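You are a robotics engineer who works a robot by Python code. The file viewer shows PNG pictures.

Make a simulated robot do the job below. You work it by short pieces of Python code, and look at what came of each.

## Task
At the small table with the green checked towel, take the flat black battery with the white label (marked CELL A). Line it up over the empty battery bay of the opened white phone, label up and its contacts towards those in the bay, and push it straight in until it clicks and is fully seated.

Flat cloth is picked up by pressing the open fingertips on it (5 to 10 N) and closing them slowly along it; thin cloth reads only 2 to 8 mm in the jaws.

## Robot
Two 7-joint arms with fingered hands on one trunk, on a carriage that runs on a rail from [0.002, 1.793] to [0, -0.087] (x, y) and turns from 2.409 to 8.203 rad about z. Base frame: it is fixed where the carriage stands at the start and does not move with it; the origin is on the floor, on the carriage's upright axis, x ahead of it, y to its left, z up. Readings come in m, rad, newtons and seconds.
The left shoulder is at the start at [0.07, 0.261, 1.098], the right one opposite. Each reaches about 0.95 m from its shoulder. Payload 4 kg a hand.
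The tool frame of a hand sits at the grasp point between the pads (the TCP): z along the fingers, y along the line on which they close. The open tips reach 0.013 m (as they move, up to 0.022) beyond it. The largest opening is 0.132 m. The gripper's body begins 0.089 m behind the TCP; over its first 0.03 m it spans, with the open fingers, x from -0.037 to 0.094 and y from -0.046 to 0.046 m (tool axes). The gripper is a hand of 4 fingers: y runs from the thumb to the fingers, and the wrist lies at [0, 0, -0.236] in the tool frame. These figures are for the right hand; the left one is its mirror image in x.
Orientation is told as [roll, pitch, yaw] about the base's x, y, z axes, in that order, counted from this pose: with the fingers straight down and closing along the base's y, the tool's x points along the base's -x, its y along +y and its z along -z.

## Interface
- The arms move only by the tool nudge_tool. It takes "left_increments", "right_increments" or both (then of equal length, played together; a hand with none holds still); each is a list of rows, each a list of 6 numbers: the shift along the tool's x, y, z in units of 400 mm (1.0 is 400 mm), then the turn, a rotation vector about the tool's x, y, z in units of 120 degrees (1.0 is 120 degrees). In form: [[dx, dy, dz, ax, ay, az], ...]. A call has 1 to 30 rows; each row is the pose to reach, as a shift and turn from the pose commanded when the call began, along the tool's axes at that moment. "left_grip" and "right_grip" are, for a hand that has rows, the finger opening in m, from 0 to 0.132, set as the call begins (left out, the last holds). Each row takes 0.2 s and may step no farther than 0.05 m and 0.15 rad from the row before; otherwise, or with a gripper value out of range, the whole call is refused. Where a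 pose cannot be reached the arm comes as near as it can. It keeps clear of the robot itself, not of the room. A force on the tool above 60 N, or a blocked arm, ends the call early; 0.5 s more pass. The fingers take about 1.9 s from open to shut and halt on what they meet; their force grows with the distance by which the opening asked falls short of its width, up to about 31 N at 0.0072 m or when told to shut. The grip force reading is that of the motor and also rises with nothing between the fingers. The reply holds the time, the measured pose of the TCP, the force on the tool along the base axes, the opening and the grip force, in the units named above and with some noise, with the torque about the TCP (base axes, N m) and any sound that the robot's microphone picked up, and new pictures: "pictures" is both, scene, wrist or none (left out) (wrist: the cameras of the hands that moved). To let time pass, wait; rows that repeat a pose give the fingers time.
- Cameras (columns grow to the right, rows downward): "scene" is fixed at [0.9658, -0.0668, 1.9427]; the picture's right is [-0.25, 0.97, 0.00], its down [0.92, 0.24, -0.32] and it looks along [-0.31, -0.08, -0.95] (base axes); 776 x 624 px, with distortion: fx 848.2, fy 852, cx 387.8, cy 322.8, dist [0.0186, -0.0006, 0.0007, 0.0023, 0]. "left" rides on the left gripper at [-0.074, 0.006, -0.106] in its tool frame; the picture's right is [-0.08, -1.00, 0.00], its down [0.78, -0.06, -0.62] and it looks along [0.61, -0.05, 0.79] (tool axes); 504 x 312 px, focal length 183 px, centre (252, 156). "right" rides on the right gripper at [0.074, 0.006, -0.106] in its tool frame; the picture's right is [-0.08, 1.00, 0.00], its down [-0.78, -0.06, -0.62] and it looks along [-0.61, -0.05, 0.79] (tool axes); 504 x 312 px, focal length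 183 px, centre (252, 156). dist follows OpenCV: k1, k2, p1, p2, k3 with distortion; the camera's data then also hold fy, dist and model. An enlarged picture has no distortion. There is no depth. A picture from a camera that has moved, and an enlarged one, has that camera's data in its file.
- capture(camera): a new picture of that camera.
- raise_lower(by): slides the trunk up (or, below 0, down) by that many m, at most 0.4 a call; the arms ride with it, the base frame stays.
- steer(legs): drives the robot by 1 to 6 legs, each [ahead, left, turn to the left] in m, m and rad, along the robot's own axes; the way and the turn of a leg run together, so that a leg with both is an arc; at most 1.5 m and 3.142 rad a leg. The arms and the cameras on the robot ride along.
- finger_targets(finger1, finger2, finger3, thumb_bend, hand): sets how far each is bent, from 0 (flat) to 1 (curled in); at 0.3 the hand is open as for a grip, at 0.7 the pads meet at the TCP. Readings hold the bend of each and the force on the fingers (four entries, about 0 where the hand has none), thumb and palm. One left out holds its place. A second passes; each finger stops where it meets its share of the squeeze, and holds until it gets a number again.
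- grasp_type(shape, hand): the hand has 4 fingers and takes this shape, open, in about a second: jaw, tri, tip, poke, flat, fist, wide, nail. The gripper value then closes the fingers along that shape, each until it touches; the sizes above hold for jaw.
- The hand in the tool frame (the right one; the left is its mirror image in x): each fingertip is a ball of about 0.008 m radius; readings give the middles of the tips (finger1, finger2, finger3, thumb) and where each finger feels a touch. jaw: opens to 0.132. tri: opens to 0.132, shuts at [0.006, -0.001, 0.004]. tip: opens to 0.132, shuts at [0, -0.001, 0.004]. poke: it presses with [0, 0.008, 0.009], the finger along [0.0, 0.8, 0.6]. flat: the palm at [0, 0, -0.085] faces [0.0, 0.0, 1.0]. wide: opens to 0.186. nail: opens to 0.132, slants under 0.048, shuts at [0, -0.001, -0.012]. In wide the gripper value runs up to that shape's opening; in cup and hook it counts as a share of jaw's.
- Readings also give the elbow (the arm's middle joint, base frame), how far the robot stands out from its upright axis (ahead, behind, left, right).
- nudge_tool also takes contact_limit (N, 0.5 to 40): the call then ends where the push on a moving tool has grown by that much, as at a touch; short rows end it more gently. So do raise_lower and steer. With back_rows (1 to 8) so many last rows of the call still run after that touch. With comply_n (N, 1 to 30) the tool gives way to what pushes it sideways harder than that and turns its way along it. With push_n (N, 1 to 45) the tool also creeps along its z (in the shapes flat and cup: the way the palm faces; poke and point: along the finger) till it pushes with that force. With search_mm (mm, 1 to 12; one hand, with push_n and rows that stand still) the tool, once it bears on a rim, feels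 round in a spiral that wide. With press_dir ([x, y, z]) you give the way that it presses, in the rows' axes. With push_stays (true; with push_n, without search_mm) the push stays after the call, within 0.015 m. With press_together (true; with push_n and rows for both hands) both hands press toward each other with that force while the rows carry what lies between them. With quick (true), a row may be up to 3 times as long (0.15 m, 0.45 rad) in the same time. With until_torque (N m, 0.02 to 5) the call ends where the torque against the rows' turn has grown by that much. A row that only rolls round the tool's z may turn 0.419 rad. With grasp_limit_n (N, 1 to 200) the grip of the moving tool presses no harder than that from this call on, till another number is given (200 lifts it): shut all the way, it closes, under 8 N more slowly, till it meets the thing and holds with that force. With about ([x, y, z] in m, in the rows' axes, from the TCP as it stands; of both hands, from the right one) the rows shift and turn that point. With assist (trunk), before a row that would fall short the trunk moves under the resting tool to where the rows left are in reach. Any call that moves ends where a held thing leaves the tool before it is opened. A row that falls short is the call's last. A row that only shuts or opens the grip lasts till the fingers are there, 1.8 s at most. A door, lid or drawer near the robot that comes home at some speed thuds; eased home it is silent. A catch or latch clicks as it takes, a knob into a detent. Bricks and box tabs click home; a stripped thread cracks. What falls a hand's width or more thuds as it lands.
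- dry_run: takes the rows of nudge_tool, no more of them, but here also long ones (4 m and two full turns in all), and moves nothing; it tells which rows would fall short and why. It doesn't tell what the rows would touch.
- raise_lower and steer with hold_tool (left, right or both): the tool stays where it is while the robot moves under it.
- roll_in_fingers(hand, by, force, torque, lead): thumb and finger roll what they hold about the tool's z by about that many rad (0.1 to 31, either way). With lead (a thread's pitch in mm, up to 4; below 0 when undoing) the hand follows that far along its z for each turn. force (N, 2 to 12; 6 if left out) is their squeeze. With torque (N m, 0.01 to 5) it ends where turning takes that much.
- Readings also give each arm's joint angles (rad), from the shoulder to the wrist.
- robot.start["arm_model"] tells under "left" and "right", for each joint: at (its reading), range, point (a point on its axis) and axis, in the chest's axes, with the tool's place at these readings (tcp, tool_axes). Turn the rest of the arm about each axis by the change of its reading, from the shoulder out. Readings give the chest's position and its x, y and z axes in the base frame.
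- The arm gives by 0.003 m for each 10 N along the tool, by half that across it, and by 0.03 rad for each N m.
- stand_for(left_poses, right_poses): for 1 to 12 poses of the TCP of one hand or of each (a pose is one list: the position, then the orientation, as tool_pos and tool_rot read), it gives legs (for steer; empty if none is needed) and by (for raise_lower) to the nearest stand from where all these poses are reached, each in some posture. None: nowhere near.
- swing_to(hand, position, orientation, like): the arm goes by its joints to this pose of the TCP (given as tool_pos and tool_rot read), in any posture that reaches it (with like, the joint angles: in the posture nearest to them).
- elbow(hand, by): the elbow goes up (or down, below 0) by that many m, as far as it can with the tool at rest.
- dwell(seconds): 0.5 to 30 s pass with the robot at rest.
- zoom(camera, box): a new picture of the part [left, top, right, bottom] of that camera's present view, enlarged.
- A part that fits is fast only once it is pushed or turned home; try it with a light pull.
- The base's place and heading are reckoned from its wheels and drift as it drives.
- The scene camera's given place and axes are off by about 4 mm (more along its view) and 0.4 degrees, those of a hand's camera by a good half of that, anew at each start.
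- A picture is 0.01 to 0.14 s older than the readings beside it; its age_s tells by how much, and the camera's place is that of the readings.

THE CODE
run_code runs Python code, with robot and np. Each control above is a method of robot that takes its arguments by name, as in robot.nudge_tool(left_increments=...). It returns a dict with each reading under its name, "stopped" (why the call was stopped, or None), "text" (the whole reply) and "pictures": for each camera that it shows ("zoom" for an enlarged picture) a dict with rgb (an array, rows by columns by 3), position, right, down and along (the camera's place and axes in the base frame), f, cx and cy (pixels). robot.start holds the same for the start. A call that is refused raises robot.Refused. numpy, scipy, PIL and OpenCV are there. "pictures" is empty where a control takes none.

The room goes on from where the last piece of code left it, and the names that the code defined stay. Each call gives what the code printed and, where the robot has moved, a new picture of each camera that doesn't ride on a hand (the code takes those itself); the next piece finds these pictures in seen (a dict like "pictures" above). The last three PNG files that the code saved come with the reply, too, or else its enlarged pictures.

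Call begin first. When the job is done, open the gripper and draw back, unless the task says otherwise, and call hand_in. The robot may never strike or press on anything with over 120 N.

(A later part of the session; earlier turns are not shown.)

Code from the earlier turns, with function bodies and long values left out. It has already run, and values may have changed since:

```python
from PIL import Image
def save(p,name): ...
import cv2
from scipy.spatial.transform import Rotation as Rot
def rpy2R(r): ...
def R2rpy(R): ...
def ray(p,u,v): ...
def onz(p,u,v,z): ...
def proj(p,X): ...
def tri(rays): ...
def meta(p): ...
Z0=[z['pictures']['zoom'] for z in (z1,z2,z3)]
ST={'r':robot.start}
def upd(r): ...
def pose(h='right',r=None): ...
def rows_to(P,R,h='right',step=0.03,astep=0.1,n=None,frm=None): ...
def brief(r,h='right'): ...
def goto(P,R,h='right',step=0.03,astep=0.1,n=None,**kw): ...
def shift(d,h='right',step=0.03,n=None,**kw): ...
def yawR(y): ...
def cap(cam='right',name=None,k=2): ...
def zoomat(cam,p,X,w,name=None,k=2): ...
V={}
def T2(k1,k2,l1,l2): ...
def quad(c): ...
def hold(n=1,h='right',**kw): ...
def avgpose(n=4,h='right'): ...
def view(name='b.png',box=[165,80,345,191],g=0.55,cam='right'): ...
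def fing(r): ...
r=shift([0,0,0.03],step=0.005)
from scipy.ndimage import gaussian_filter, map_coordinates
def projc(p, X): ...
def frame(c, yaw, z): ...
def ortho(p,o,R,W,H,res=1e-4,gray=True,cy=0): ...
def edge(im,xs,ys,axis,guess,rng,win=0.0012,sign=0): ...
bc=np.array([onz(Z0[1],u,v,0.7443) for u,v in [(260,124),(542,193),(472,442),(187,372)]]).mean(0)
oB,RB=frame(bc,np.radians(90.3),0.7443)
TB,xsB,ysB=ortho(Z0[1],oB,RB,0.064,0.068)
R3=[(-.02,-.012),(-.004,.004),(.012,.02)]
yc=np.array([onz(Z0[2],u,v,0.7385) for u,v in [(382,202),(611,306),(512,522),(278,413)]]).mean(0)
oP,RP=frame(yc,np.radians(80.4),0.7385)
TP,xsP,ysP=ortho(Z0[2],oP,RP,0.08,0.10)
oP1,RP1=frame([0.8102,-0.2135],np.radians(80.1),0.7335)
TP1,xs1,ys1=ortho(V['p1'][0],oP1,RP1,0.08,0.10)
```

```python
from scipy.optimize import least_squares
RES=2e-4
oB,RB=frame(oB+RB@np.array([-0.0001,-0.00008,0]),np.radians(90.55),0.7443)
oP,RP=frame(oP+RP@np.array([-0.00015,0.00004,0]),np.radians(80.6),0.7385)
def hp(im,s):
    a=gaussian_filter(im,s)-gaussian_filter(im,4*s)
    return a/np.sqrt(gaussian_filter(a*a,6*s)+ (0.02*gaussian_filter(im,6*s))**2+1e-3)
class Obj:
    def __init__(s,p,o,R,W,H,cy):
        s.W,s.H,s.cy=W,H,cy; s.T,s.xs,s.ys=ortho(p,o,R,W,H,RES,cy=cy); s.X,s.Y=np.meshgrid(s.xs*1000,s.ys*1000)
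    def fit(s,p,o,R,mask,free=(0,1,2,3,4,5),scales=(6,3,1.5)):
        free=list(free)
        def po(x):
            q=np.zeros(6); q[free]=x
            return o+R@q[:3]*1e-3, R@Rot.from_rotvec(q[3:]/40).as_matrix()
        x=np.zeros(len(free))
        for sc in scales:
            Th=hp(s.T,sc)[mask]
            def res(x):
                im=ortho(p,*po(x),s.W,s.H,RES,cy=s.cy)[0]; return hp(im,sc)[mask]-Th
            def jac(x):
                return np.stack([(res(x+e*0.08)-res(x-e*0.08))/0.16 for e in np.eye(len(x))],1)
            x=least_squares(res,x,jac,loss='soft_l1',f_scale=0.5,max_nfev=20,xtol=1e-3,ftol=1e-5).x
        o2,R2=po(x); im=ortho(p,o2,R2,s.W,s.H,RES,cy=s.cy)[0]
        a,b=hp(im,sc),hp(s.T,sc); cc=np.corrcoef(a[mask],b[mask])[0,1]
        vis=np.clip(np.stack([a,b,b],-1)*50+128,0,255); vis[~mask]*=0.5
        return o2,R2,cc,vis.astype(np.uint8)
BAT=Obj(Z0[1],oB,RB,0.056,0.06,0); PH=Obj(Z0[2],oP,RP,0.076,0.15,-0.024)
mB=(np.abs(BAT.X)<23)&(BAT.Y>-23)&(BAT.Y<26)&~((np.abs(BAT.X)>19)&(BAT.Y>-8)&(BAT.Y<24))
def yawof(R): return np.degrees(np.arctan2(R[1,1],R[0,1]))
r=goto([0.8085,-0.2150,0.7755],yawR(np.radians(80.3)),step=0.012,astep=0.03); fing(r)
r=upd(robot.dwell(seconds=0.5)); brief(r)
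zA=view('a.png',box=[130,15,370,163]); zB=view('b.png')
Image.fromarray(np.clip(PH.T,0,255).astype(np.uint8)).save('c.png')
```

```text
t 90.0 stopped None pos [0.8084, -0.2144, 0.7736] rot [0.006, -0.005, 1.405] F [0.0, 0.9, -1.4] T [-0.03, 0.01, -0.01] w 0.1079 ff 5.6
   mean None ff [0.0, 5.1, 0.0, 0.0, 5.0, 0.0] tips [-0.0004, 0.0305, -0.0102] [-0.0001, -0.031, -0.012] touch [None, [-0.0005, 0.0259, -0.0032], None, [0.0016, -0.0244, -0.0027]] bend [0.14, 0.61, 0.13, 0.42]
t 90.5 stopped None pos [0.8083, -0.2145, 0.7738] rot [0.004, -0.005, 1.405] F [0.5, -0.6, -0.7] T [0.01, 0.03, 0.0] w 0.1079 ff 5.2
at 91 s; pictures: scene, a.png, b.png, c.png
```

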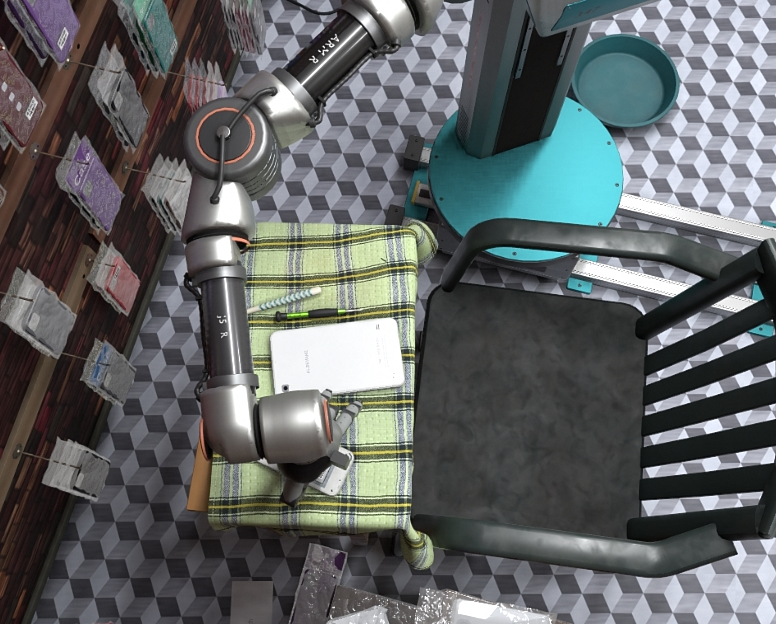

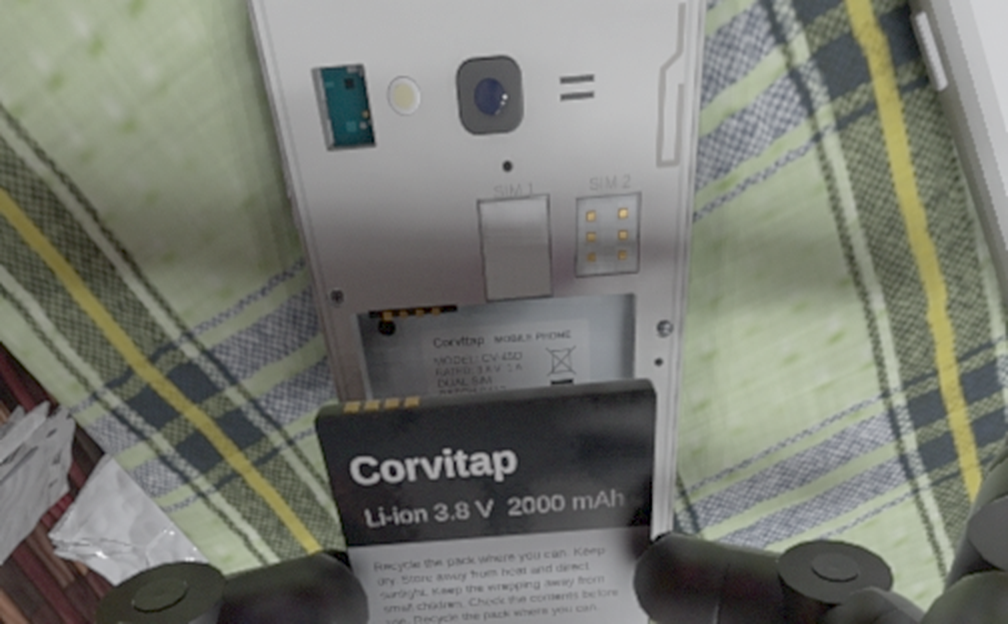

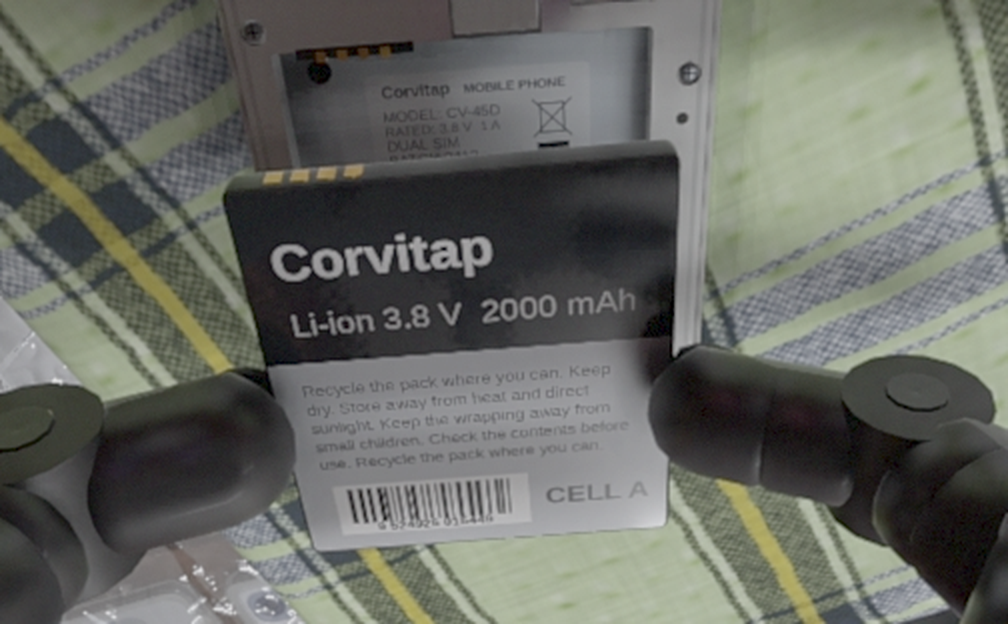

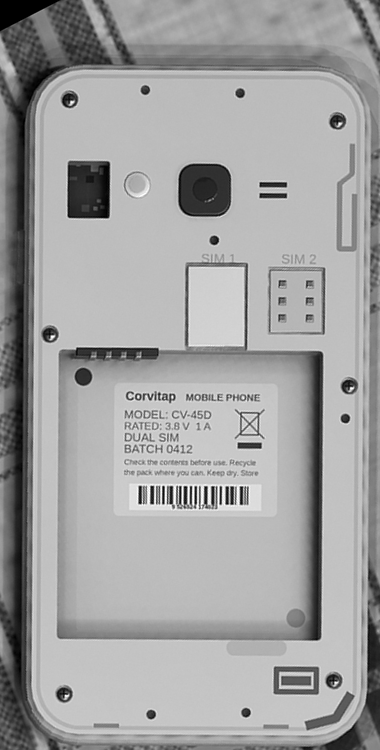

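```python
def t2o(px,py): return np.array([(px+.5)*0.2-38,(py+.5)*0.2-99])
feats=[(145,90,2.2),(240,93,2.2),(214,240,2.2),(345,418,2.0),(69,99,2.6),(338,121,2.6),(50,334,2.6),(349,385,2.4),(273,190,4),(346,240,3.2),(346,180,3),(151,714,2.2),(246,712,2.2),(64,693,2.6),(334,680,2.6),(296,680,5)]
def phone_mask(p,o,R,ob=None,Rb=None,maxY=100):
    m=np.zeros_like(PH.X,bool); H,W=p['rgb'].shape[:2]
    for px,py,rad in feats:
        c=t2o(px,py)
        if c[1]>maxY: continue
        uv=proj(p,o+R@np.r_[c*1e-3,0])
        if not(10<uv[0]<W-10 and 10<uv[1]<H-10): continue
        m|=np.hypot(PH.X-c[0],PH.Y-c[1])<rad
    return m
def measure(boxP,ob,Rb,op,Rp,maxY=-10,show=True,boxB=[190,95,310,185]):
    zp=robot.zoom(camera='right',box=boxP)['pictures']['zoom']; zb=robot.zoom(camera='right',box=boxB)['pictures']['zoom']
    ob,Rb,cb,vb=BAT.fit(zb,ob,Rb,mB,scales=(8,4,2,1.2))
    m=phone_mask(zp,op,Rp,maxY=maxY)
    op,Rp,cp,vp=PH.fit(zp,op,Rp,m,free=(0,1,2,5),scales=(8,4,2))
    op6,Rp6,cp6,vp=PH.fit(zp,op,Rp,m,scales=(2,))
    print('bat',ob,'yaw %.2f'%yawof(Rb),'n',Rb[:,2],'cc %.2f'%cb)
    for o_,R_,c_ in [(op,Rp,cp),(op6,Rp6,cp6)]:
        print('bay',o_,'yaw %.2f'%yawof(R_),'n',R_[:,2],'cc %.2f'%c_,' | rel mm',1000*R_.T@(ob-o_),'rel deg',np.degrees(Rot.from_matrix(R_.T@Rb).as_rotvec()))
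    if show:
        c=np.zeros((750,380+280,3),np.uint8); c[:,:380]=vp; c[:300,380:]=vb; Image.fromarray(c).save('c.png')
    return ob,Rb,op,Rp,op6,Rp6
P,Rc=pose()
def pnp(p,obj,uv):
    K=np.array([[p['f'],0,p['cx']],[0,p['f'],p['cy']],[0,0,1.]])
    ok,rv,tv=cv2.solvePnP(np.array(obj,float),np.array(uv,float),K,None,flags=cv2.SOLVEPNP_IPPE)
    C=np.stack([p['right'],p['down'],p['along']],1)
    return p['position']+C@tv[:,0], C@cv2.Rodrigues(rv)[0]
ob,Rb=pnp(zB,[[-.02535,-.0279,0],[.02535,-.0279,0],[.02535,.0279,0],[-.02535,.0279,0]],np.array([(222,194),(680,156),(668,526),(314,551)])/2)
print(ob,yawof(Rb),Rb[:,2])
op,Rp=pnp(zA,[np.r_[t2o(*a)*1e-3,0] for a in [(214,240),(345,418),(50,334),(273,190),(137,185)]],np.array([(507.5,166),(659,362),(337,296),(577,88),(404,95)])/2)
print(op,yawof(Rp),Rp[:,2])
op,Rp=frame(op,np.radians(yawof(Rp)),op[2])
ob,Rb,op,Rp,op6,Rp6=measure([150,0,350,124],ob,Rb,op,Rp)
```

```text
[ 0.8105 -0.2147  0.7723] 80.76458821795045 [ 0.0124 -0.0016 -0.9999]
[ 0.8097 -0.216   0.7332] 80.80777734007064 [-0.0539 -0.0145 -0.9984]
bat [ 0.8105 -0.2152  0.7731] yaw 81.35 n [ 0.0129  0.0071 -0.9999] cc 0.96
bay [ 0.8097 -0.2157  0.7338] yaw 80.69 n [ 0.  0. -1.] cc 0.95  | rel mm [ -0.6826   0.65   -39.2878] rel deg [-0.5154 -0.6614 -0.6552]
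bay [ 0.8097 -0.2157  0.734 ] yaw 80.65 n [ 0.0058  0.0032 -1.    ] cc 0.95  | rel mm [ -0.8752   0.8147 -39.0646] rel deg [-0.2798 -0.3608 -0.6915]
at 91 s; pictures: c.png
```

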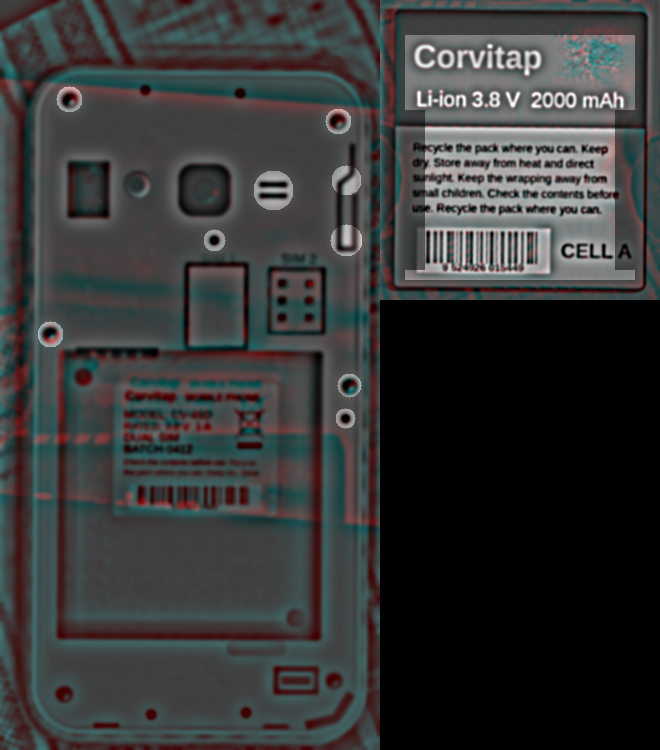

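```python
def align(ob,Rb,op,Rp,rel,rot=True,**kw):
    P,Rc=pose()
    ot=op+Rp@(np.array(rel)*1e-3)
    D=Rp@Rb.T if rot else np.eye(3)
    Pt=ot+D@(P-ob)
    r=goto(Pt,D@Rc,**kw); r=upd(robot.dwell(seconds=0.5)); fing(r)
    P2,Rc2=pose(); D2=Rc2@Rc.T
    return P2+D2@(ob-P),D2@Rb
ob,Rb=align(ob,Rb,op6,Rp6,[0,0.2,-13],step=0.004,contact_limit=2)
ob,Rb,op,Rp,op6,Rp6=measure([140,0,360,136],ob,Rb,op,Rp,maxY=-20)
zB=view('b.png'); pb=cap('right','a.png')
```

```text
t 92.3 stopped None pos [0.8063, -0.2158, 0.748] rot [0.011, 0.0, 1.388] F [-0.5, -0.8, -0.9] T [0.0, 0.02, 0.01] w 0.1079 ff 5.6
   mean [0.1, -0.02, -0.41] ff [0.1, 5.2, 0.0, 0.0, 5.1, 0.0] tips [-0.0004, 0.0305, -0.0102] [-0.0001, -0.031, -0.012] touch [None, [-0.0002, 0.0257, -0.0031], None, [0.0004, -0.0248, -0.003]] bend [0.14, 0.61, 0.13, 0.42]
bat [ 0.8063 -0.215   0.7473] yaw 80.32 n [ 0.0043  0.0038 -1.    ] cc 0.95
bay [ 0.8078 -0.2144  0.7337] yaw 80.64 n [ 0.  0. -1.] cc 0.95  | rel mm [  1.3066  -0.826  -13.562 ] rel deg [-0.2536 -0.2072  0.316 ]
bay [ 0.8078 -0.2144  0.7337] yaw 80.64 n [-0.0003 -0.0001 -1.    ] cc 0.95  | rel mm [  1.309   -0.8273 -13.5657] rel deg [-0.2626 -0.2222  0.3189]
at 93 s; pictures: scene, c.png, b.png, a.png
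```

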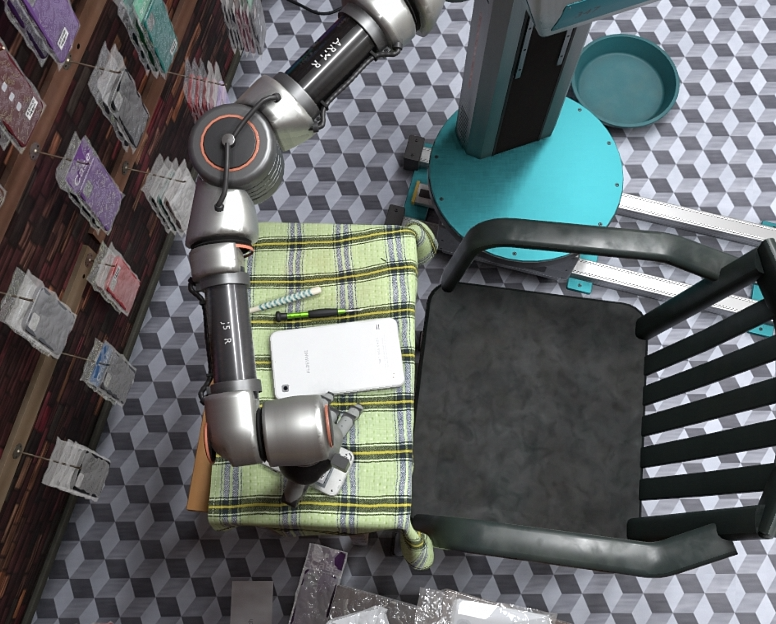

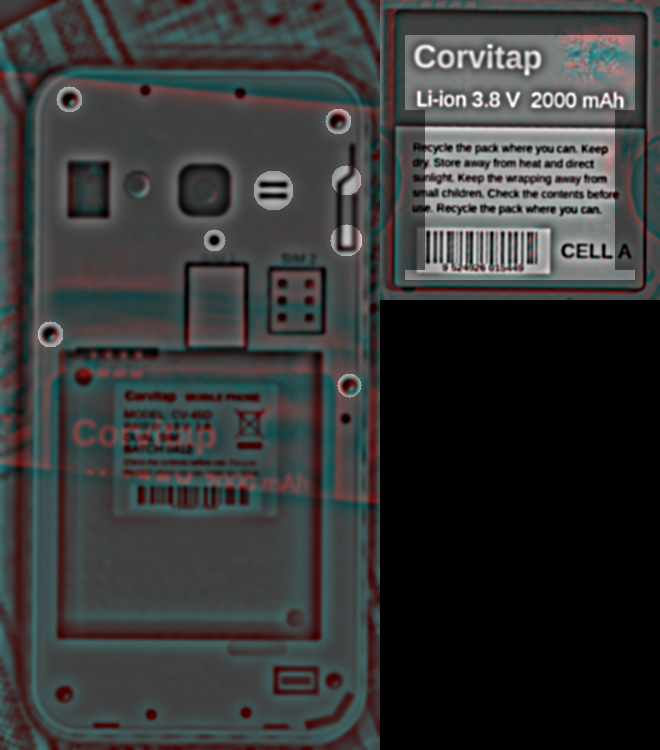

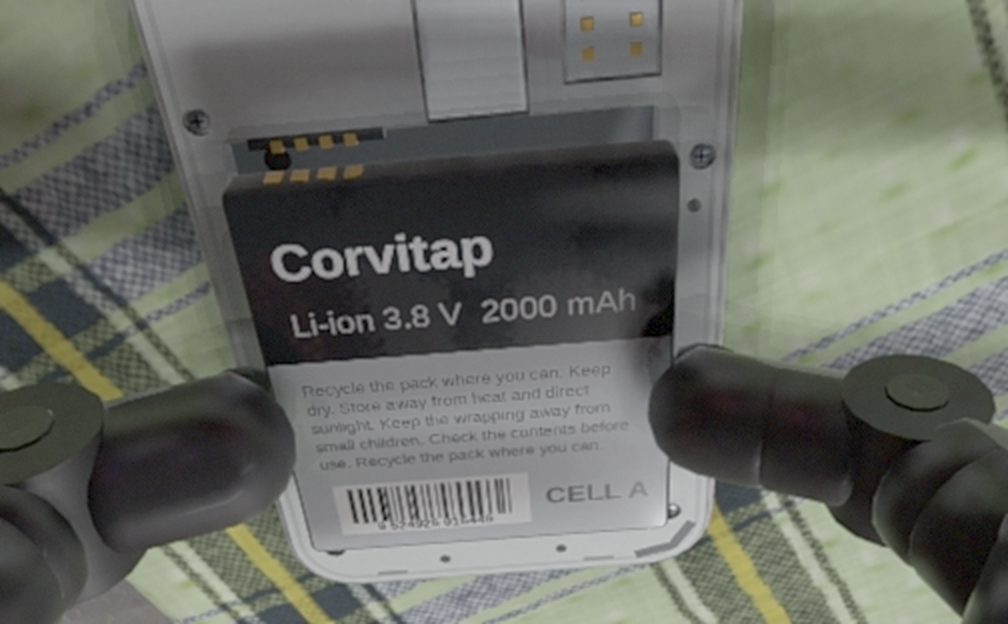

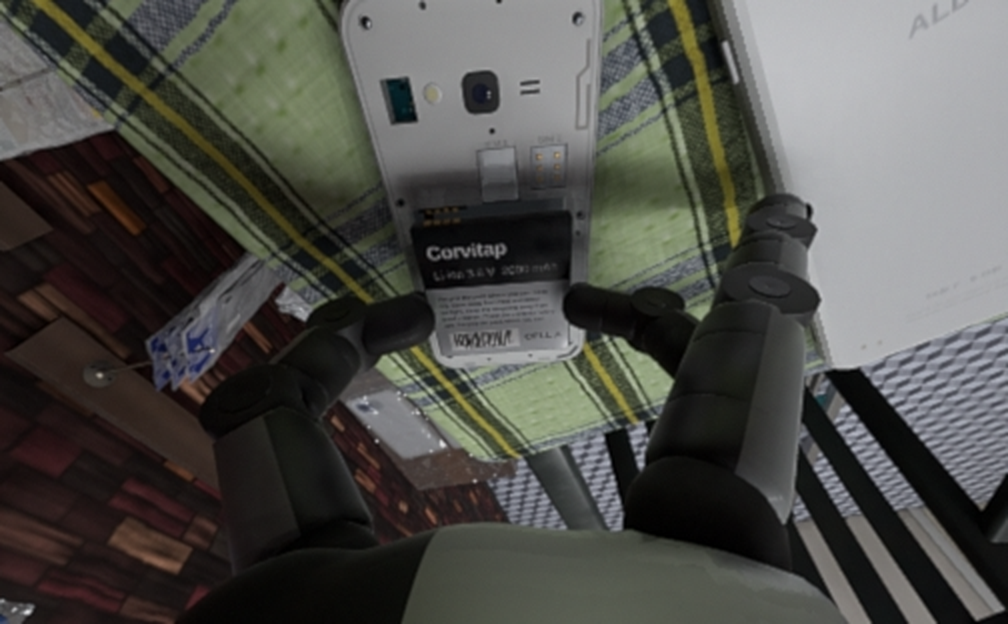

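```python
z=view('a.png',box=[320,40,480,139],g=0.5)
P,Rc=pose()
for t in [ST['r']['right_fingertips'][0],ST['r']['right_fingertips'][2]]:
    X=P+Rc@np.array(t); print(X, proj(z,X)*2)
s=robot.zoom(camera='scene',box=[280,350,400,446])['pictures']['zoom']; save(s,'s.png')
# tablet outer edge seen from the hand camera
for uv in [(712,0),(735,60),(765,160),(826,362)]:
    print(onz(pb,uv[0]/2,uv[1]/2,0.731))
```

```text
[ 0.7144 -0.2222  0.7497] [472.1944 423.6281]
[ 0.7186 -0.1762  0.7526] [367.1032 805.1255]
[ 0.7326 -0.2781  0.731 ]
[ 0.7254 -0.2632  0.731 ]
[ 0.713  -0.2325  0.731 ]
[ 0.669  -0.1249  0.731 ]
at 93 s; pictures: a.png, s.png
```

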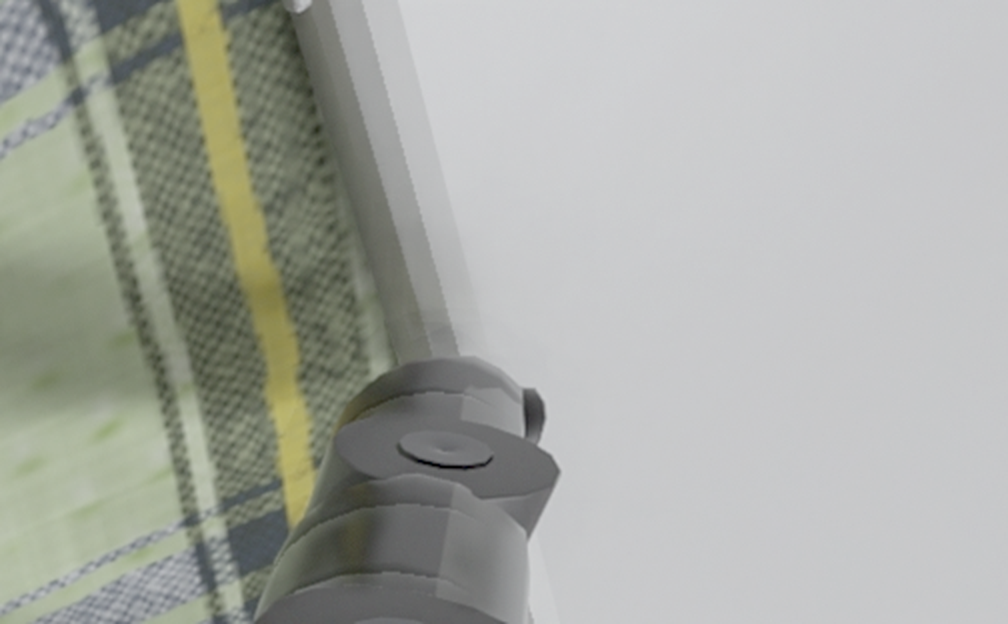

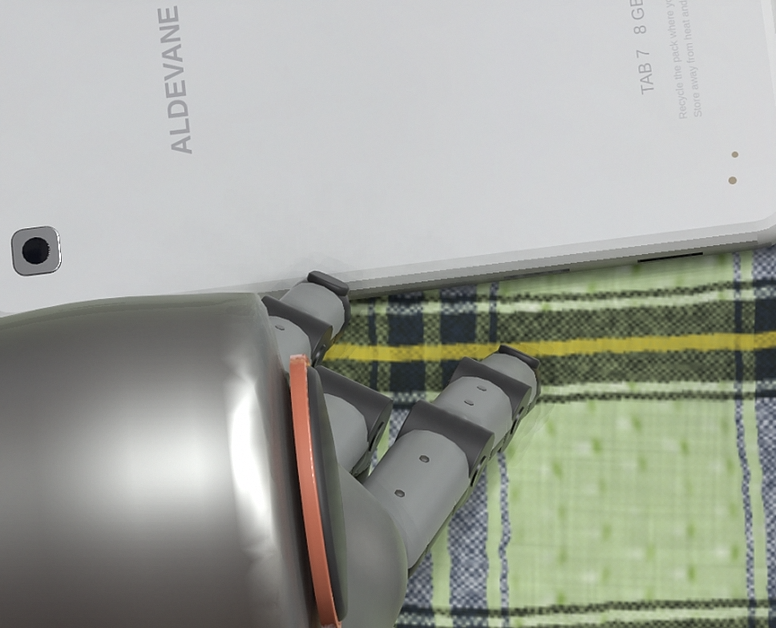

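```python
r=upd(robot.finger_targets(finger1=0.08,hand='right')); r=upd(robot.dwell(seconds=1.5)); fing(r); print(r['right_fingertips'])
ob,Rb=align(ob,Rb,op6,Rp6,[0,0.2,-12.5],rot=False,step=0.001)
ob,Rb,op,Rp,op6,Rp6=measure([140,0,360,136],ob,Rb,op,Rp,maxY=-20,show=False)
s=robot.zoom(camera='scene',box=[280,350,400,446])['pictures']['zoom']; save(s,'s.png'); print(ST['r']['right_fingertips'])
```

```text
mean [-0.08, -0.21, -0.15] ff [0.0, 5.1, 0.0, 0.0, 5.0, 0.0] tips [-0.0004, 0.0305, -0.0102] [-0.0001, -0.031, -0.012] touch [None, [-0.0005, 0.0257, -0.0026], None, [0.0002, -0.025, -0.0032]] bend [0.14, 0.61, 0.06, 0.42]
[[0.0224, 0.0913, -0.0022], [-0.0004, 0.0305, -0.0102], [-0.0228, 0.0991, -0.0104], [-0.0001, -0.031, -0.012]]
t 95.9 stopped None pos [0.8073, -0.2133, 0.7459] rot [0.011, 0.0, 1.388] F [-0.9, 0.6, -0.8] T [-0.03, -0.03, 0.02] w 0.1094 ff 5.0
   mean [-0.14, -0.44, -0.39] ff [0.0, 5.1, 0.1, 0.0, 5.0, 0.0] tips [-0.0004, 0.0305, -0.0102] [-0.0001, -0.031, -0.012] touch [None, [-0.001, 0.0265, -0.0028], None, [0.001, -0.0248, -0.0031]] bend [0.14, 0.61, 0.06, 0.42]
bat [ 0.811  -0.2138  0.7472] yaw 80.19 n [ 0.0045  0.0055 -1.    ] cc 0.95
bay [ 0.8111 -0.2144  0.7347] yaw 80.53 n [ 0.  0. -1.] cc 0.95  | rel mm [  0.1592   0.665  -12.4159] rel deg [-0.3499 -0.2006  0.3401]
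bay [ 0.8111 -0.2144  0.735 ] yaw 80.56 n [-0.0066  0.0066 -1.    ] cc 0.95  | rel mm [  0.2512   0.7287 -12.1875] rel deg [-0.0419 -0.6389  0.3742]
[[0.0224, 0.0913, -0.0022], [-0.0004, 0.0305, -0.0102], [-0.0228, 0.0991, -0.0104], [-0.0001, -0.031, -0.012]]
at 96 s; pictures: scene, s.png
```

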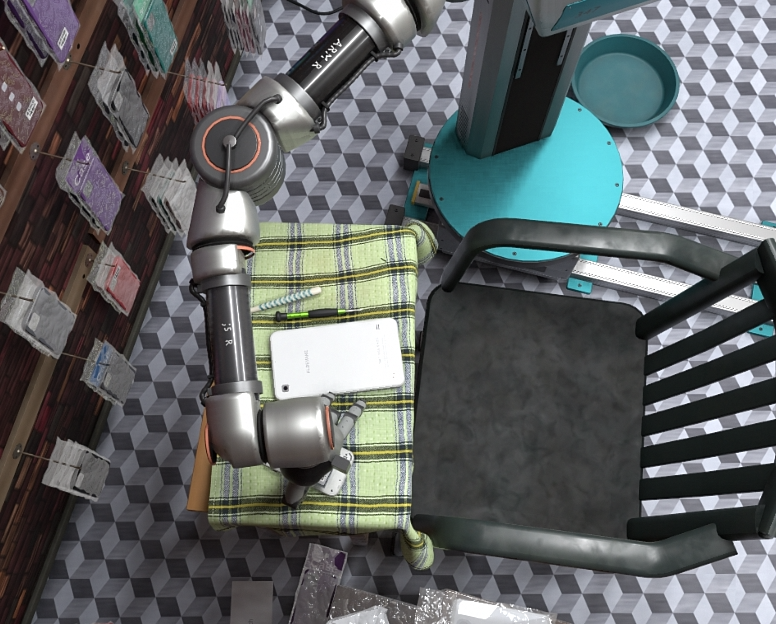

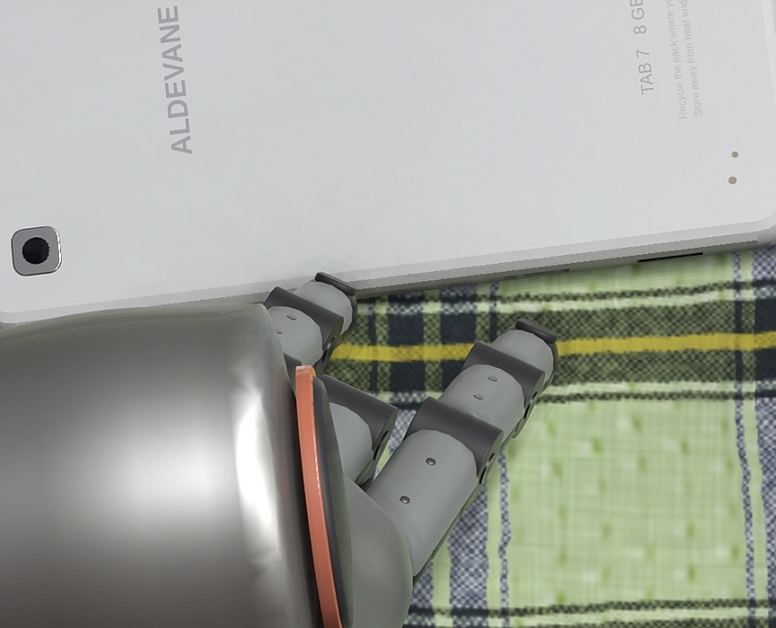

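```python
for i in range(4):
    r=upd(robot.finger_targets(finger1=0.0,finger3=0.0,hand='right')); print(r['right_bend'],r['right_fingertips'],r['right_finger forces'])
r=upd(robot.dwell(seconds=1.5)); fing(r); print(r['right_fingertips'])
ob,Rb,op,Rp,op6,Rp6=measure([140,0,360,136],ob,Rb,op,Rp,maxY=-20,show=False)
s=robot.zoom(camera='scene',box=[280,350,400,446])['pictures']['zoom']; save(s,'s.png')
```

```text
[0.05, 0.61, 0.01, 0.42] [[0.0231, 0.0991, -0.0089], [-0.0004, 0.0305, -0.0102], [-0.0233, 0.1023, -0.013], [-0.0001, -0.031, -0.012]] [0.1, 5.1, 0.1, 0.1, 5.0, 0.0]
[0.0, 0.61, 0.01, 0.42] [[0.0227, 0.1036, -0.0124], [-0.0004, 0.0305, -0.0102], [-0.0233, 0.1023, -0.013], [-0.0001, -0.031, -0.012]] [0.0, 5.1, 0.0, 0.1, 4.9, 0.0]
[0.0, 0.61, 0.01, 0.42] [[0.0227, 0.1036, -0.0124], [-0.0004, 0.0305, -0.0102], [-0.0233, 0.1023, -0.013], [-0.0001, -0.031, -0.012]] [0.1, 5.1, 0.1, 0.0, 4.9, 0.0]
[0.0, 0.61, 0.01, 0.42] [[0.0227, 0.1036, -0.0124], [-0.0004, 0.0305, -0.0102], [-0.0233, 0.1023, -0.013], [-0.0001, -0.031, -0.012]] [0.0, 5.1, 0.1, 0.0, 4.9, 0.1]
   mean [0.11, -0.06, -0.2] ff [0.0, 5.1, 0.1, 0.0, 5.1, 0.0] tips [-0.0004, 0.0305, -0.0102] [-0.0001, -0.031, -0.012] touch [None, [-0.0009, 0.0269, -0.0028], None, [0.0004, -0.0248, -0.0027]] bend [0.0, 0.61, 0.01, 0.42]
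[[0.0227, 0.1036, -0.0124], [-0.0004, 0.0305, -0.0102], [-0.0233, 0.1023, -0.013], [-0.0001, -0.031, -0.012]]
bat [ 0.811  -0.2139  0.7472] yaw 80.18 n [ 0.0045  0.0055 -1.    ] cc 0.95
bay [ 0.8111 -0.2145  0.7346] yaw 80.49 n [ 0.  0. -1.] cc 0.93  | rel mm [  0.2041   0.5694 -12.5262] rel deg [-0.354  -0.2005  0.302 ]
bay [ 0.8111 -0.2145  0.7349] yaw 80.50 n [-0.0037  0.0068 -1.    ] cc 0.93  | rel mm [  0.265    0.6458 -12.2391] rel deg [-0.0027 -0.4744  0.3168]
at 101 s; pictures: scene, s.png
```

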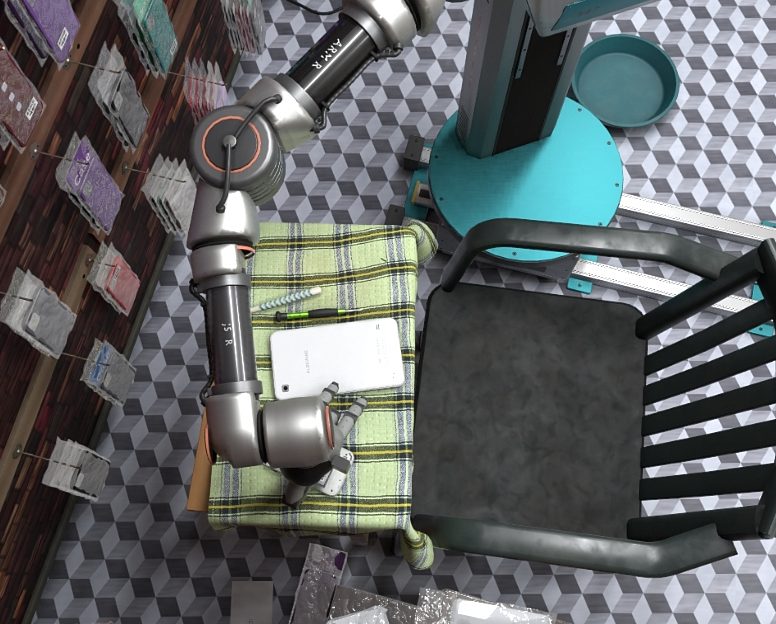

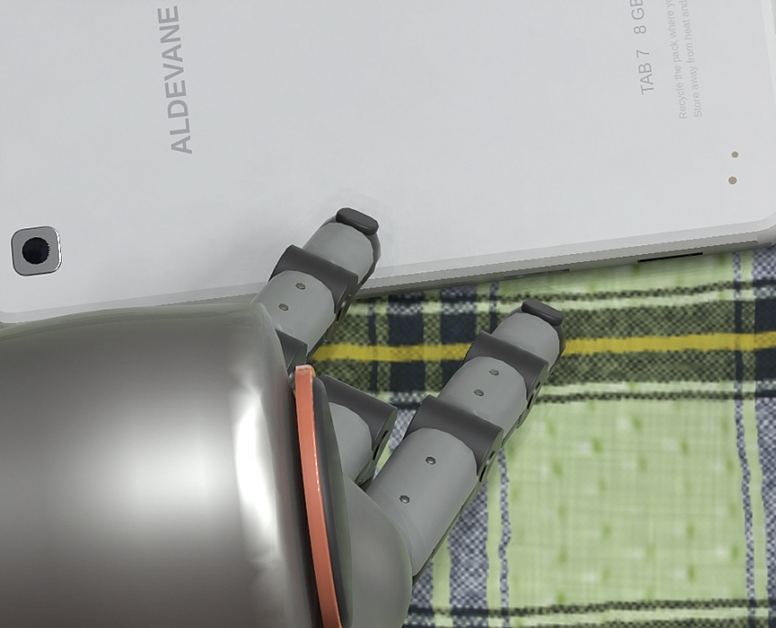

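```python
ob,Rb=align(ob,Rb,op,Rp,[0,0.25,-6.3],rot=False,step=0.001,contact_limit=2)
ob,Rb,op,Rp,op6,Rp6=measure([135,0,365,142],ob,Rb,op,Rp,maxY=-20,show=False)
zB=view('b.png',box=[185,95,315,185])
```

```text
t 103.1 stopped None pos [0.8087, -0.214, 0.7412] rot [0.009, 0.0, 1.388] F [1.2, -0.4, -0.6] T [-0.04, 0.0, -0.02] w 0.1219 ff 4.7
   mean [0.27, 0.31, -0.54] ff [0.1, 5.1, 0.1, 0.0, 5.0, 0.1] tips [-0.0004, 0.0305, -0.0102] [-0.0001, -0.031, -0.012] touch [None, [-0.0012, 0.0259, -0.0039], None, [0.0006, -0.0253, -0.0032]] bend [0.0, 0.61, 0.01, 0.42]
bat [ 0.808  -0.2134  0.7419] yaw 80.33 n [ 0.0021  0.0051 -1.    ] cc 0.95
bay [ 0.8081 -0.214   0.7348] yaw 80.61 n [ 0.  0. -1.] cc 0.92  | rel mm [ 0.2857  0.5902 -7.0464] rel deg [-0.3037 -0.0685  0.2843]
bay [ 0.8082 -0.214   0.735 ] yaw 80.63 n [-0.0034  0.0045 -1.    ] cc 0.92  | rel mm [ 0.3199  0.6165 -6.8773] rel deg [-0.0838 -0.3058  0.2979]
at 104 s; pictures: scene, b.png
```

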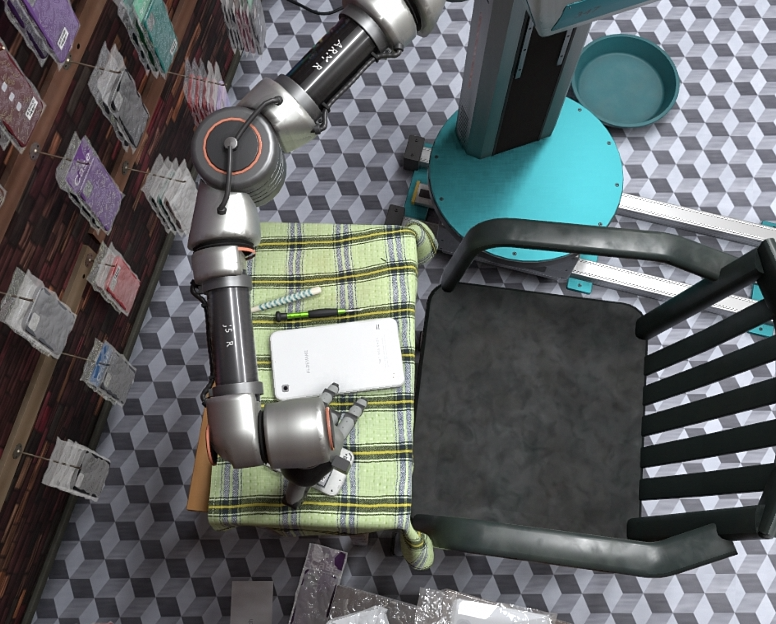

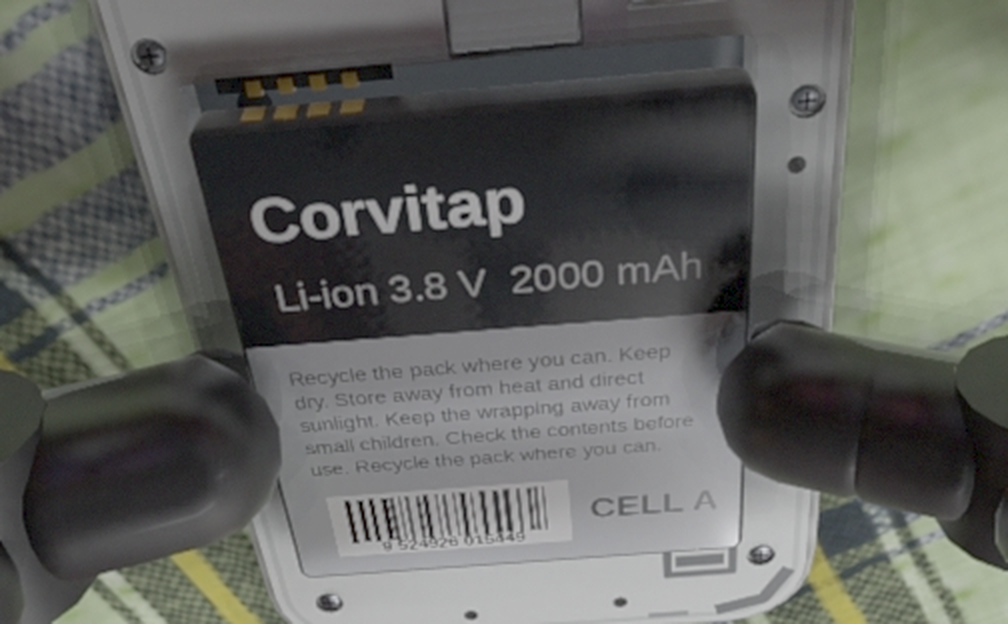

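```python
ob,Rb=align(ob,Rb,op,Rp,[0,0.2,-5.8],rot=True,n=3,contact_limit=2)
ob,Rb,op,Rp,op6,Rp6=measure([135,0,365,142],ob,Rb,op,Rp,maxY=-20,show=False)
def measure2(ob,Rb,op,Rp,keep,box=[175,90,315,190],show=True):
    zp=robot.zoom(camera='right',box=box)['pictures']['zoom']
    m=np.zeros_like(PH.X,bool)
    for i in keep:
        px,py,rad=feats[i]; c=t2o(px,py); m|=np.hypot(PH.X-c[0],PH.Y-c[1])<rad
    o_,R_,c_,vp=PH.fit(zp,op,Rp,m,free=(0,1,2,5),scales=(4,2))
    print('bay(2)',o_,'yaw %.2f'%yawof(R_),'cc %.2f'%c_,' | rel mm',1000*R_.T@(ob-o_),'rel deg',np.degrees(Rot.from_matrix(R_.T@Rb).as_rotvec()))
    if show: Image.fromarray(vp).save('c.png')
    return o_,R_
o2,R2=measure2(ob,Rb,op,Rp,[3,6,7,11,12,13])
zB=view('b.png',box=[185,95,315,185])
```

```text
t 104.5 stopped None pos [0.8085, -0.2136, 0.7399] rot [0.006, 0.007, 1.397] F [-0.5, 0.3, -0.1] T [-0.03, 0.02, 0.01] w 0.1219 ff 5.2
   mean [-0.01, -0.02, -0.48] ff [0.0, 5.1, 0.0, 0.1, 5.0, 0.0] tips [-0.0004, 0.0305, -0.0102] [-0.0001, -0.031, -0.012] touch [None, [-0.0017, 0.0258, -0.0031], None, [0.0012, -0.0247, -0.0036]] bend [0.0, 0.61, 0.01, 0.42]
bat [ 0.8096 -0.2141  0.7396] yaw 80.81 n [ 0.008  -0.0047 -0.9999] cc 0.95
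bay [ 0.8096 -0.2146  0.7341] yaw 80.61 n [ 0.  0. -1.] cc 0.93  | rel mm [ 0.157   0.3876 -5.4728] rel deg [ 0.1938 -0.4937 -0.1976]
bay [ 0.8097 -0.2146  0.7343] yaw 80.61 n [-0.0006  0.0048 -1.    ] cc 0.93  | rel mm [ 0.1695  0.4119 -5.2676] rel deg [ 0.4578 -0.5689 -0.203 ]
bay(2) [ 0.8096 -0.2144  0.7338] yaw 80.56 cc 0.92  | rel mm [ 0.1384  0.2823 -5.754 ] rel deg [ 0.1936 -0.4937 -0.2458]
at 105 s; pictures: scene, c.png, b.png
```

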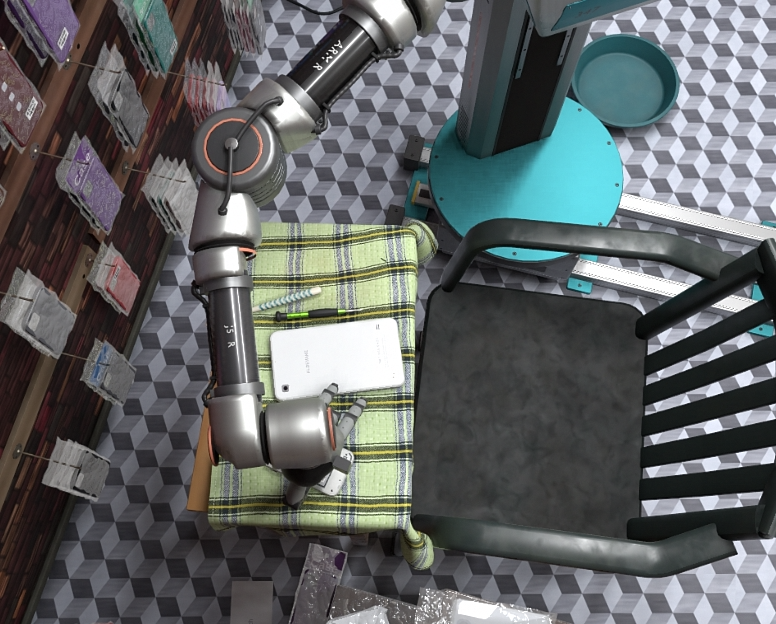

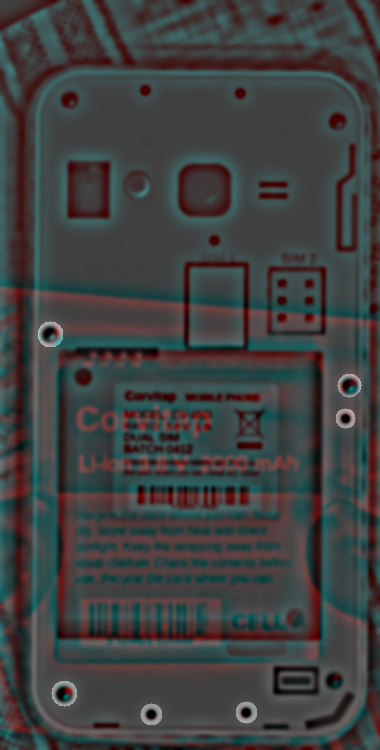

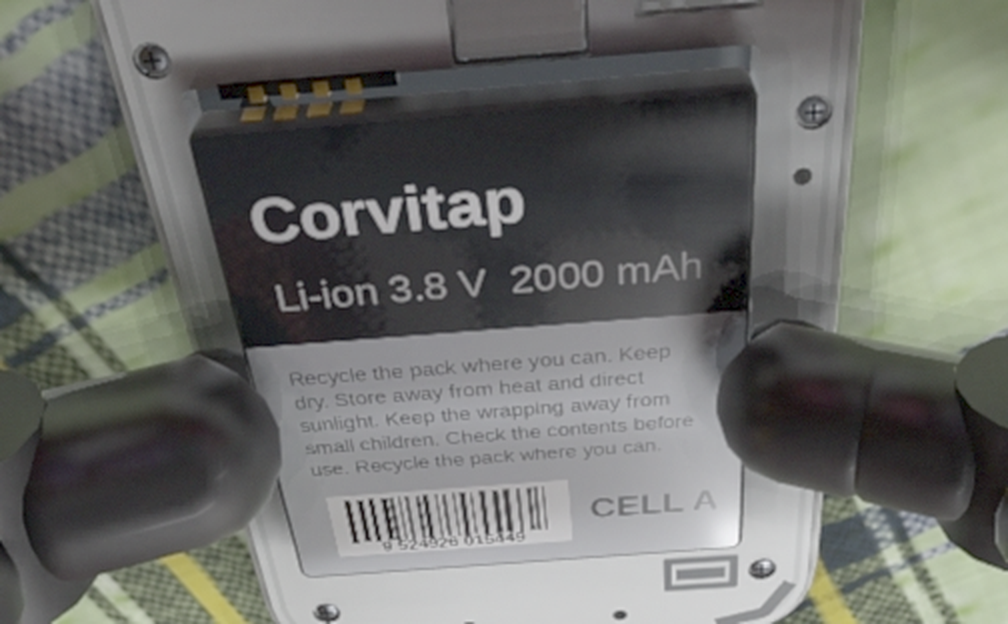

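```python
P,Rc=pose()
r=shift([0,0,-0.005],step=0.0005,contact_limit=2.5)
r=upd(robot.dwell(seconds=0.5)); brief(r); fing(r)
P2,_=pose(); ob=ob+P2-P
ob,Rb,op,Rp,op6,Rp6=measure([135,0,365,142],ob,Rb,op,Rp,maxY=-20,show=False)
o2,R2=measure2(ob,Rb,op,Rp,[3,6,7,11,12,13],show=False)
zB=view('b.png',box=[185,95,315,185])
```

```text
t 107.8 stopped stopped in row 11 (right hand): the force on the tool changed by as much as was asked; the commanded pose now lies on the row's line, as far along as the tool got pos [0.809, -0.2149, 0.7374] rot [0.006, 0.007, 1.397] F [0.7, -0.4, 0.8] T [0.01, -0.01, 0.0] w 0.1218 ff 5.8
   >> stopped in row 11 (right hand): the force on the tool changed by as much as was asked; the commanded pose now lies on the row's line, as far along as the tool got
t 108.3 stopped None pos [0.809, -0.2148, 0.7375] rot [0.006, 0.007, 1.397] F [-0.1, 0.7, 0.0] T [0.0, 0.02, -0.04] w 0.1218 ff 5.8
   mean [-0.17, 0.12, 0.8] ff [0.0, 6.0, 0.0, 0.0, 5.6, 0.0] tips [-0.0004, 0.0305, -0.0102] [-0.0001, -0.031, -0.012] touch [None, [-0.001, 0.0255, -0.0019], None, [0.0008, -0.0258, -0.0024]] bend [0.0, 0.6, 0.01, 0.42]
bat [ 0.811  -0.2153  0.7374] yaw 80.68 n [ 0.0118 -0.0036 -0.9999] cc 0.95
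bay [ 0.8101 -0.2152  0.7351] yaw 80.49 n [ 0.  0. -1.] cc 0.93  | rel mm [-0.9608  0.0406 -2.389 ] rel deg [ 0.0967 -0.6989 -0.1874]
bay [ 0.8101 -0.2152  0.7351] yaw 80.49 n [-0.0007  0.0026 -1.    ] cc 0.93  | rel mm [-0.9577  0.0422 -2.3088] rel deg [ 0.2368 -0.7606 -0.1884]
bay(2) [ 0.8101 -0.2152  0.7349] yaw 80.43 cc 0.87  | rel mm [-0.9745  0.0267 -2.5096] rel deg [ 0.0963 -0.6989 -0.2444]
at 108 s; pictures: scene, b.png
```

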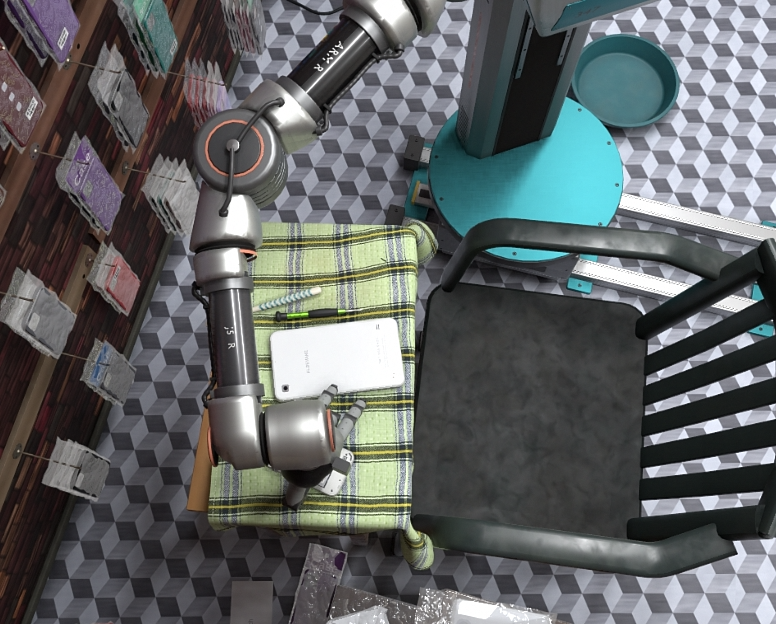

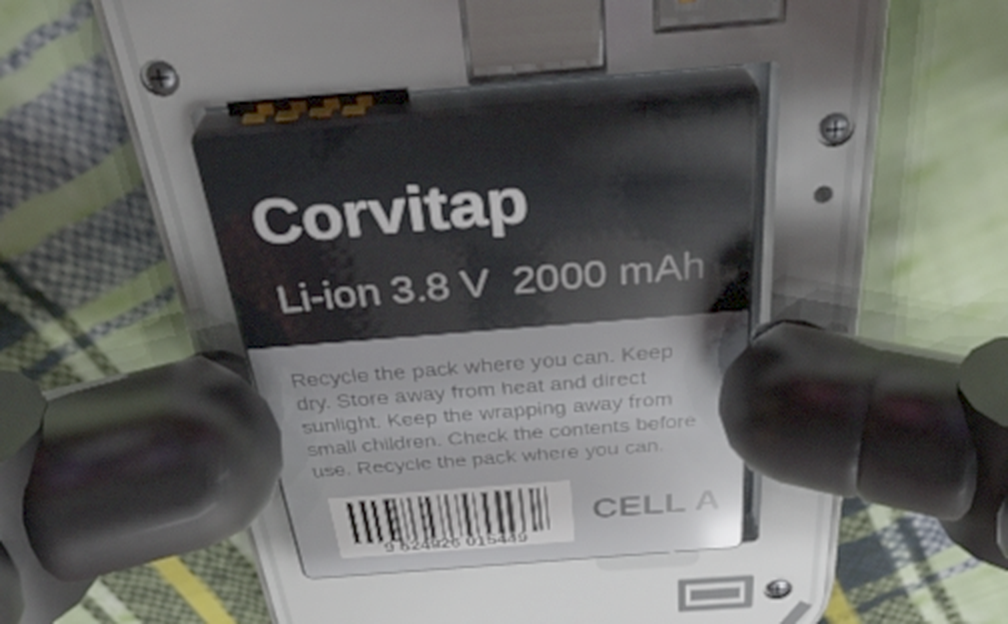

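```python
r=shift(Rp[:,0]*0.0007,n=3); r=upd(robot.dwell(seconds=0.5)); fing(r)
ob,Rb,op,Rp,op6,Rp6=measure([135,0,365,142],ob,Rb,op,Rp,maxY=-20,show=False)
r=hold(3,right_grip=0.049); brief(r); fing(r)
r=upd(robot.dwell(seconds=0.5)); brief(r); fing(r)
ob,Rb,op,Rp,op6,Rp6=measure([135,0,365,142],ob,Rb,op,Rp,maxY=-20,show=False)
zB=view('b.png',box=[185,95,315,185])
```

```text
t 109.0 stopped None pos [0.8073, -0.2143, 0.7372] rot [0.006, 0.007, 1.397] F [0.9, 0.8, 0.8] T [0.04, 0.04, 0.04] w 0.1217 ff 5.5
   mean [0.53, 0.62, 0.21] ff [0.1, 6.0, 0.0, 0.1, 5.4, 0.1] tips [-0.0004, 0.0305, -0.0102] [-0.0001, -0.031, -0.012] touch [None, [-0.0007, 0.0262, -0.0015], None, [0.0008, -0.0249, -0.0038]] bend [0.0, 0.6, 0.01, 0.42]
bat [ 0.8094 -0.2139  0.7366] yaw 80.79 n [ 0.0113 -0.0052 -0.9999] cc 0.95
bay [ 0.8092 -0.2145  0.7342] yaw 80.94 n [ 0.  0. -1.] cc 0.96  | rel mm [-0.0855  0.6074 -2.3248] rel deg [ 0.1907 -0.6849  0.1521]
bay [ 0.8092 -0.2145  0.7343] yaw 80.94 n [ 0.0004  0.0007 -1.    ] cc 0.96  | rel mm [-0.0829  0.6101 -2.2877] rel deg [ 0.2342 -0.6677  0.1454]
t 111.1 stopped None pos [0.8073, -0.2146, 0.7377] rot [0.008, 0.007, 1.397] F [1.2, -0.8, 3.3] T [0.04, 0.09, -0.01] w 0.0502 ff 0.2
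   mean [0.59, -0.21, 1.21] ff [0.0, 3.4, 0.0, 0.0, 0.0, 0.0] tips [0.0001, 0.0328, -0.0086] [-0.0006, -0.0343, -0.012] touch [None, [0.0057, 0.0301, -0.0011], None, None] bend [0.0, 0.58, 0.01, 0.42]
t 111.6 stopped None pos [0.8073, -0.2146, 0.7378] rot [0.011, 0.007, 1.395] F [1.2, -0.9, 3.8] T [-0.02, 0.07, 0.03] w 0.0501 ff 0.0
   mean [1.58, -0.09, 2.99] ff [0.0, 3.5, 0.0, 0.0, 0.0, 0.0] tips [0.0, 0.0339, -0.0093] [-0.0006, -0.0343, -0.012] touch [None, [0.0057, 0.0303, -0.0003], None, None] bend [0.0, 0.57, 0.01, 0.42]
bat [ 0.8066 -0.2121  0.7341] yaw 83.34 n [ 0.0014 -0.0041 -1.    ] cc 0.95
bay [ 0.8065 -0.2126  0.7347] yaw 83.02 n [ 0.  0. -1.] cc 0.96  | rel mm [-0.1164  0.546   0.6286] rel deg [ 0.227  -0.108  -0.3212]
bay [ 0.8065 -0.2126  0.7347] yaw 83.00 n [ 0.0023 -0.0021 -1.    ] cc 0.96  | rel mm [-0.115   0.547   0.5517] rel deg [ 0.1241  0.0393 -0.3348]
at 112 s; pictures: scene, b.png
```

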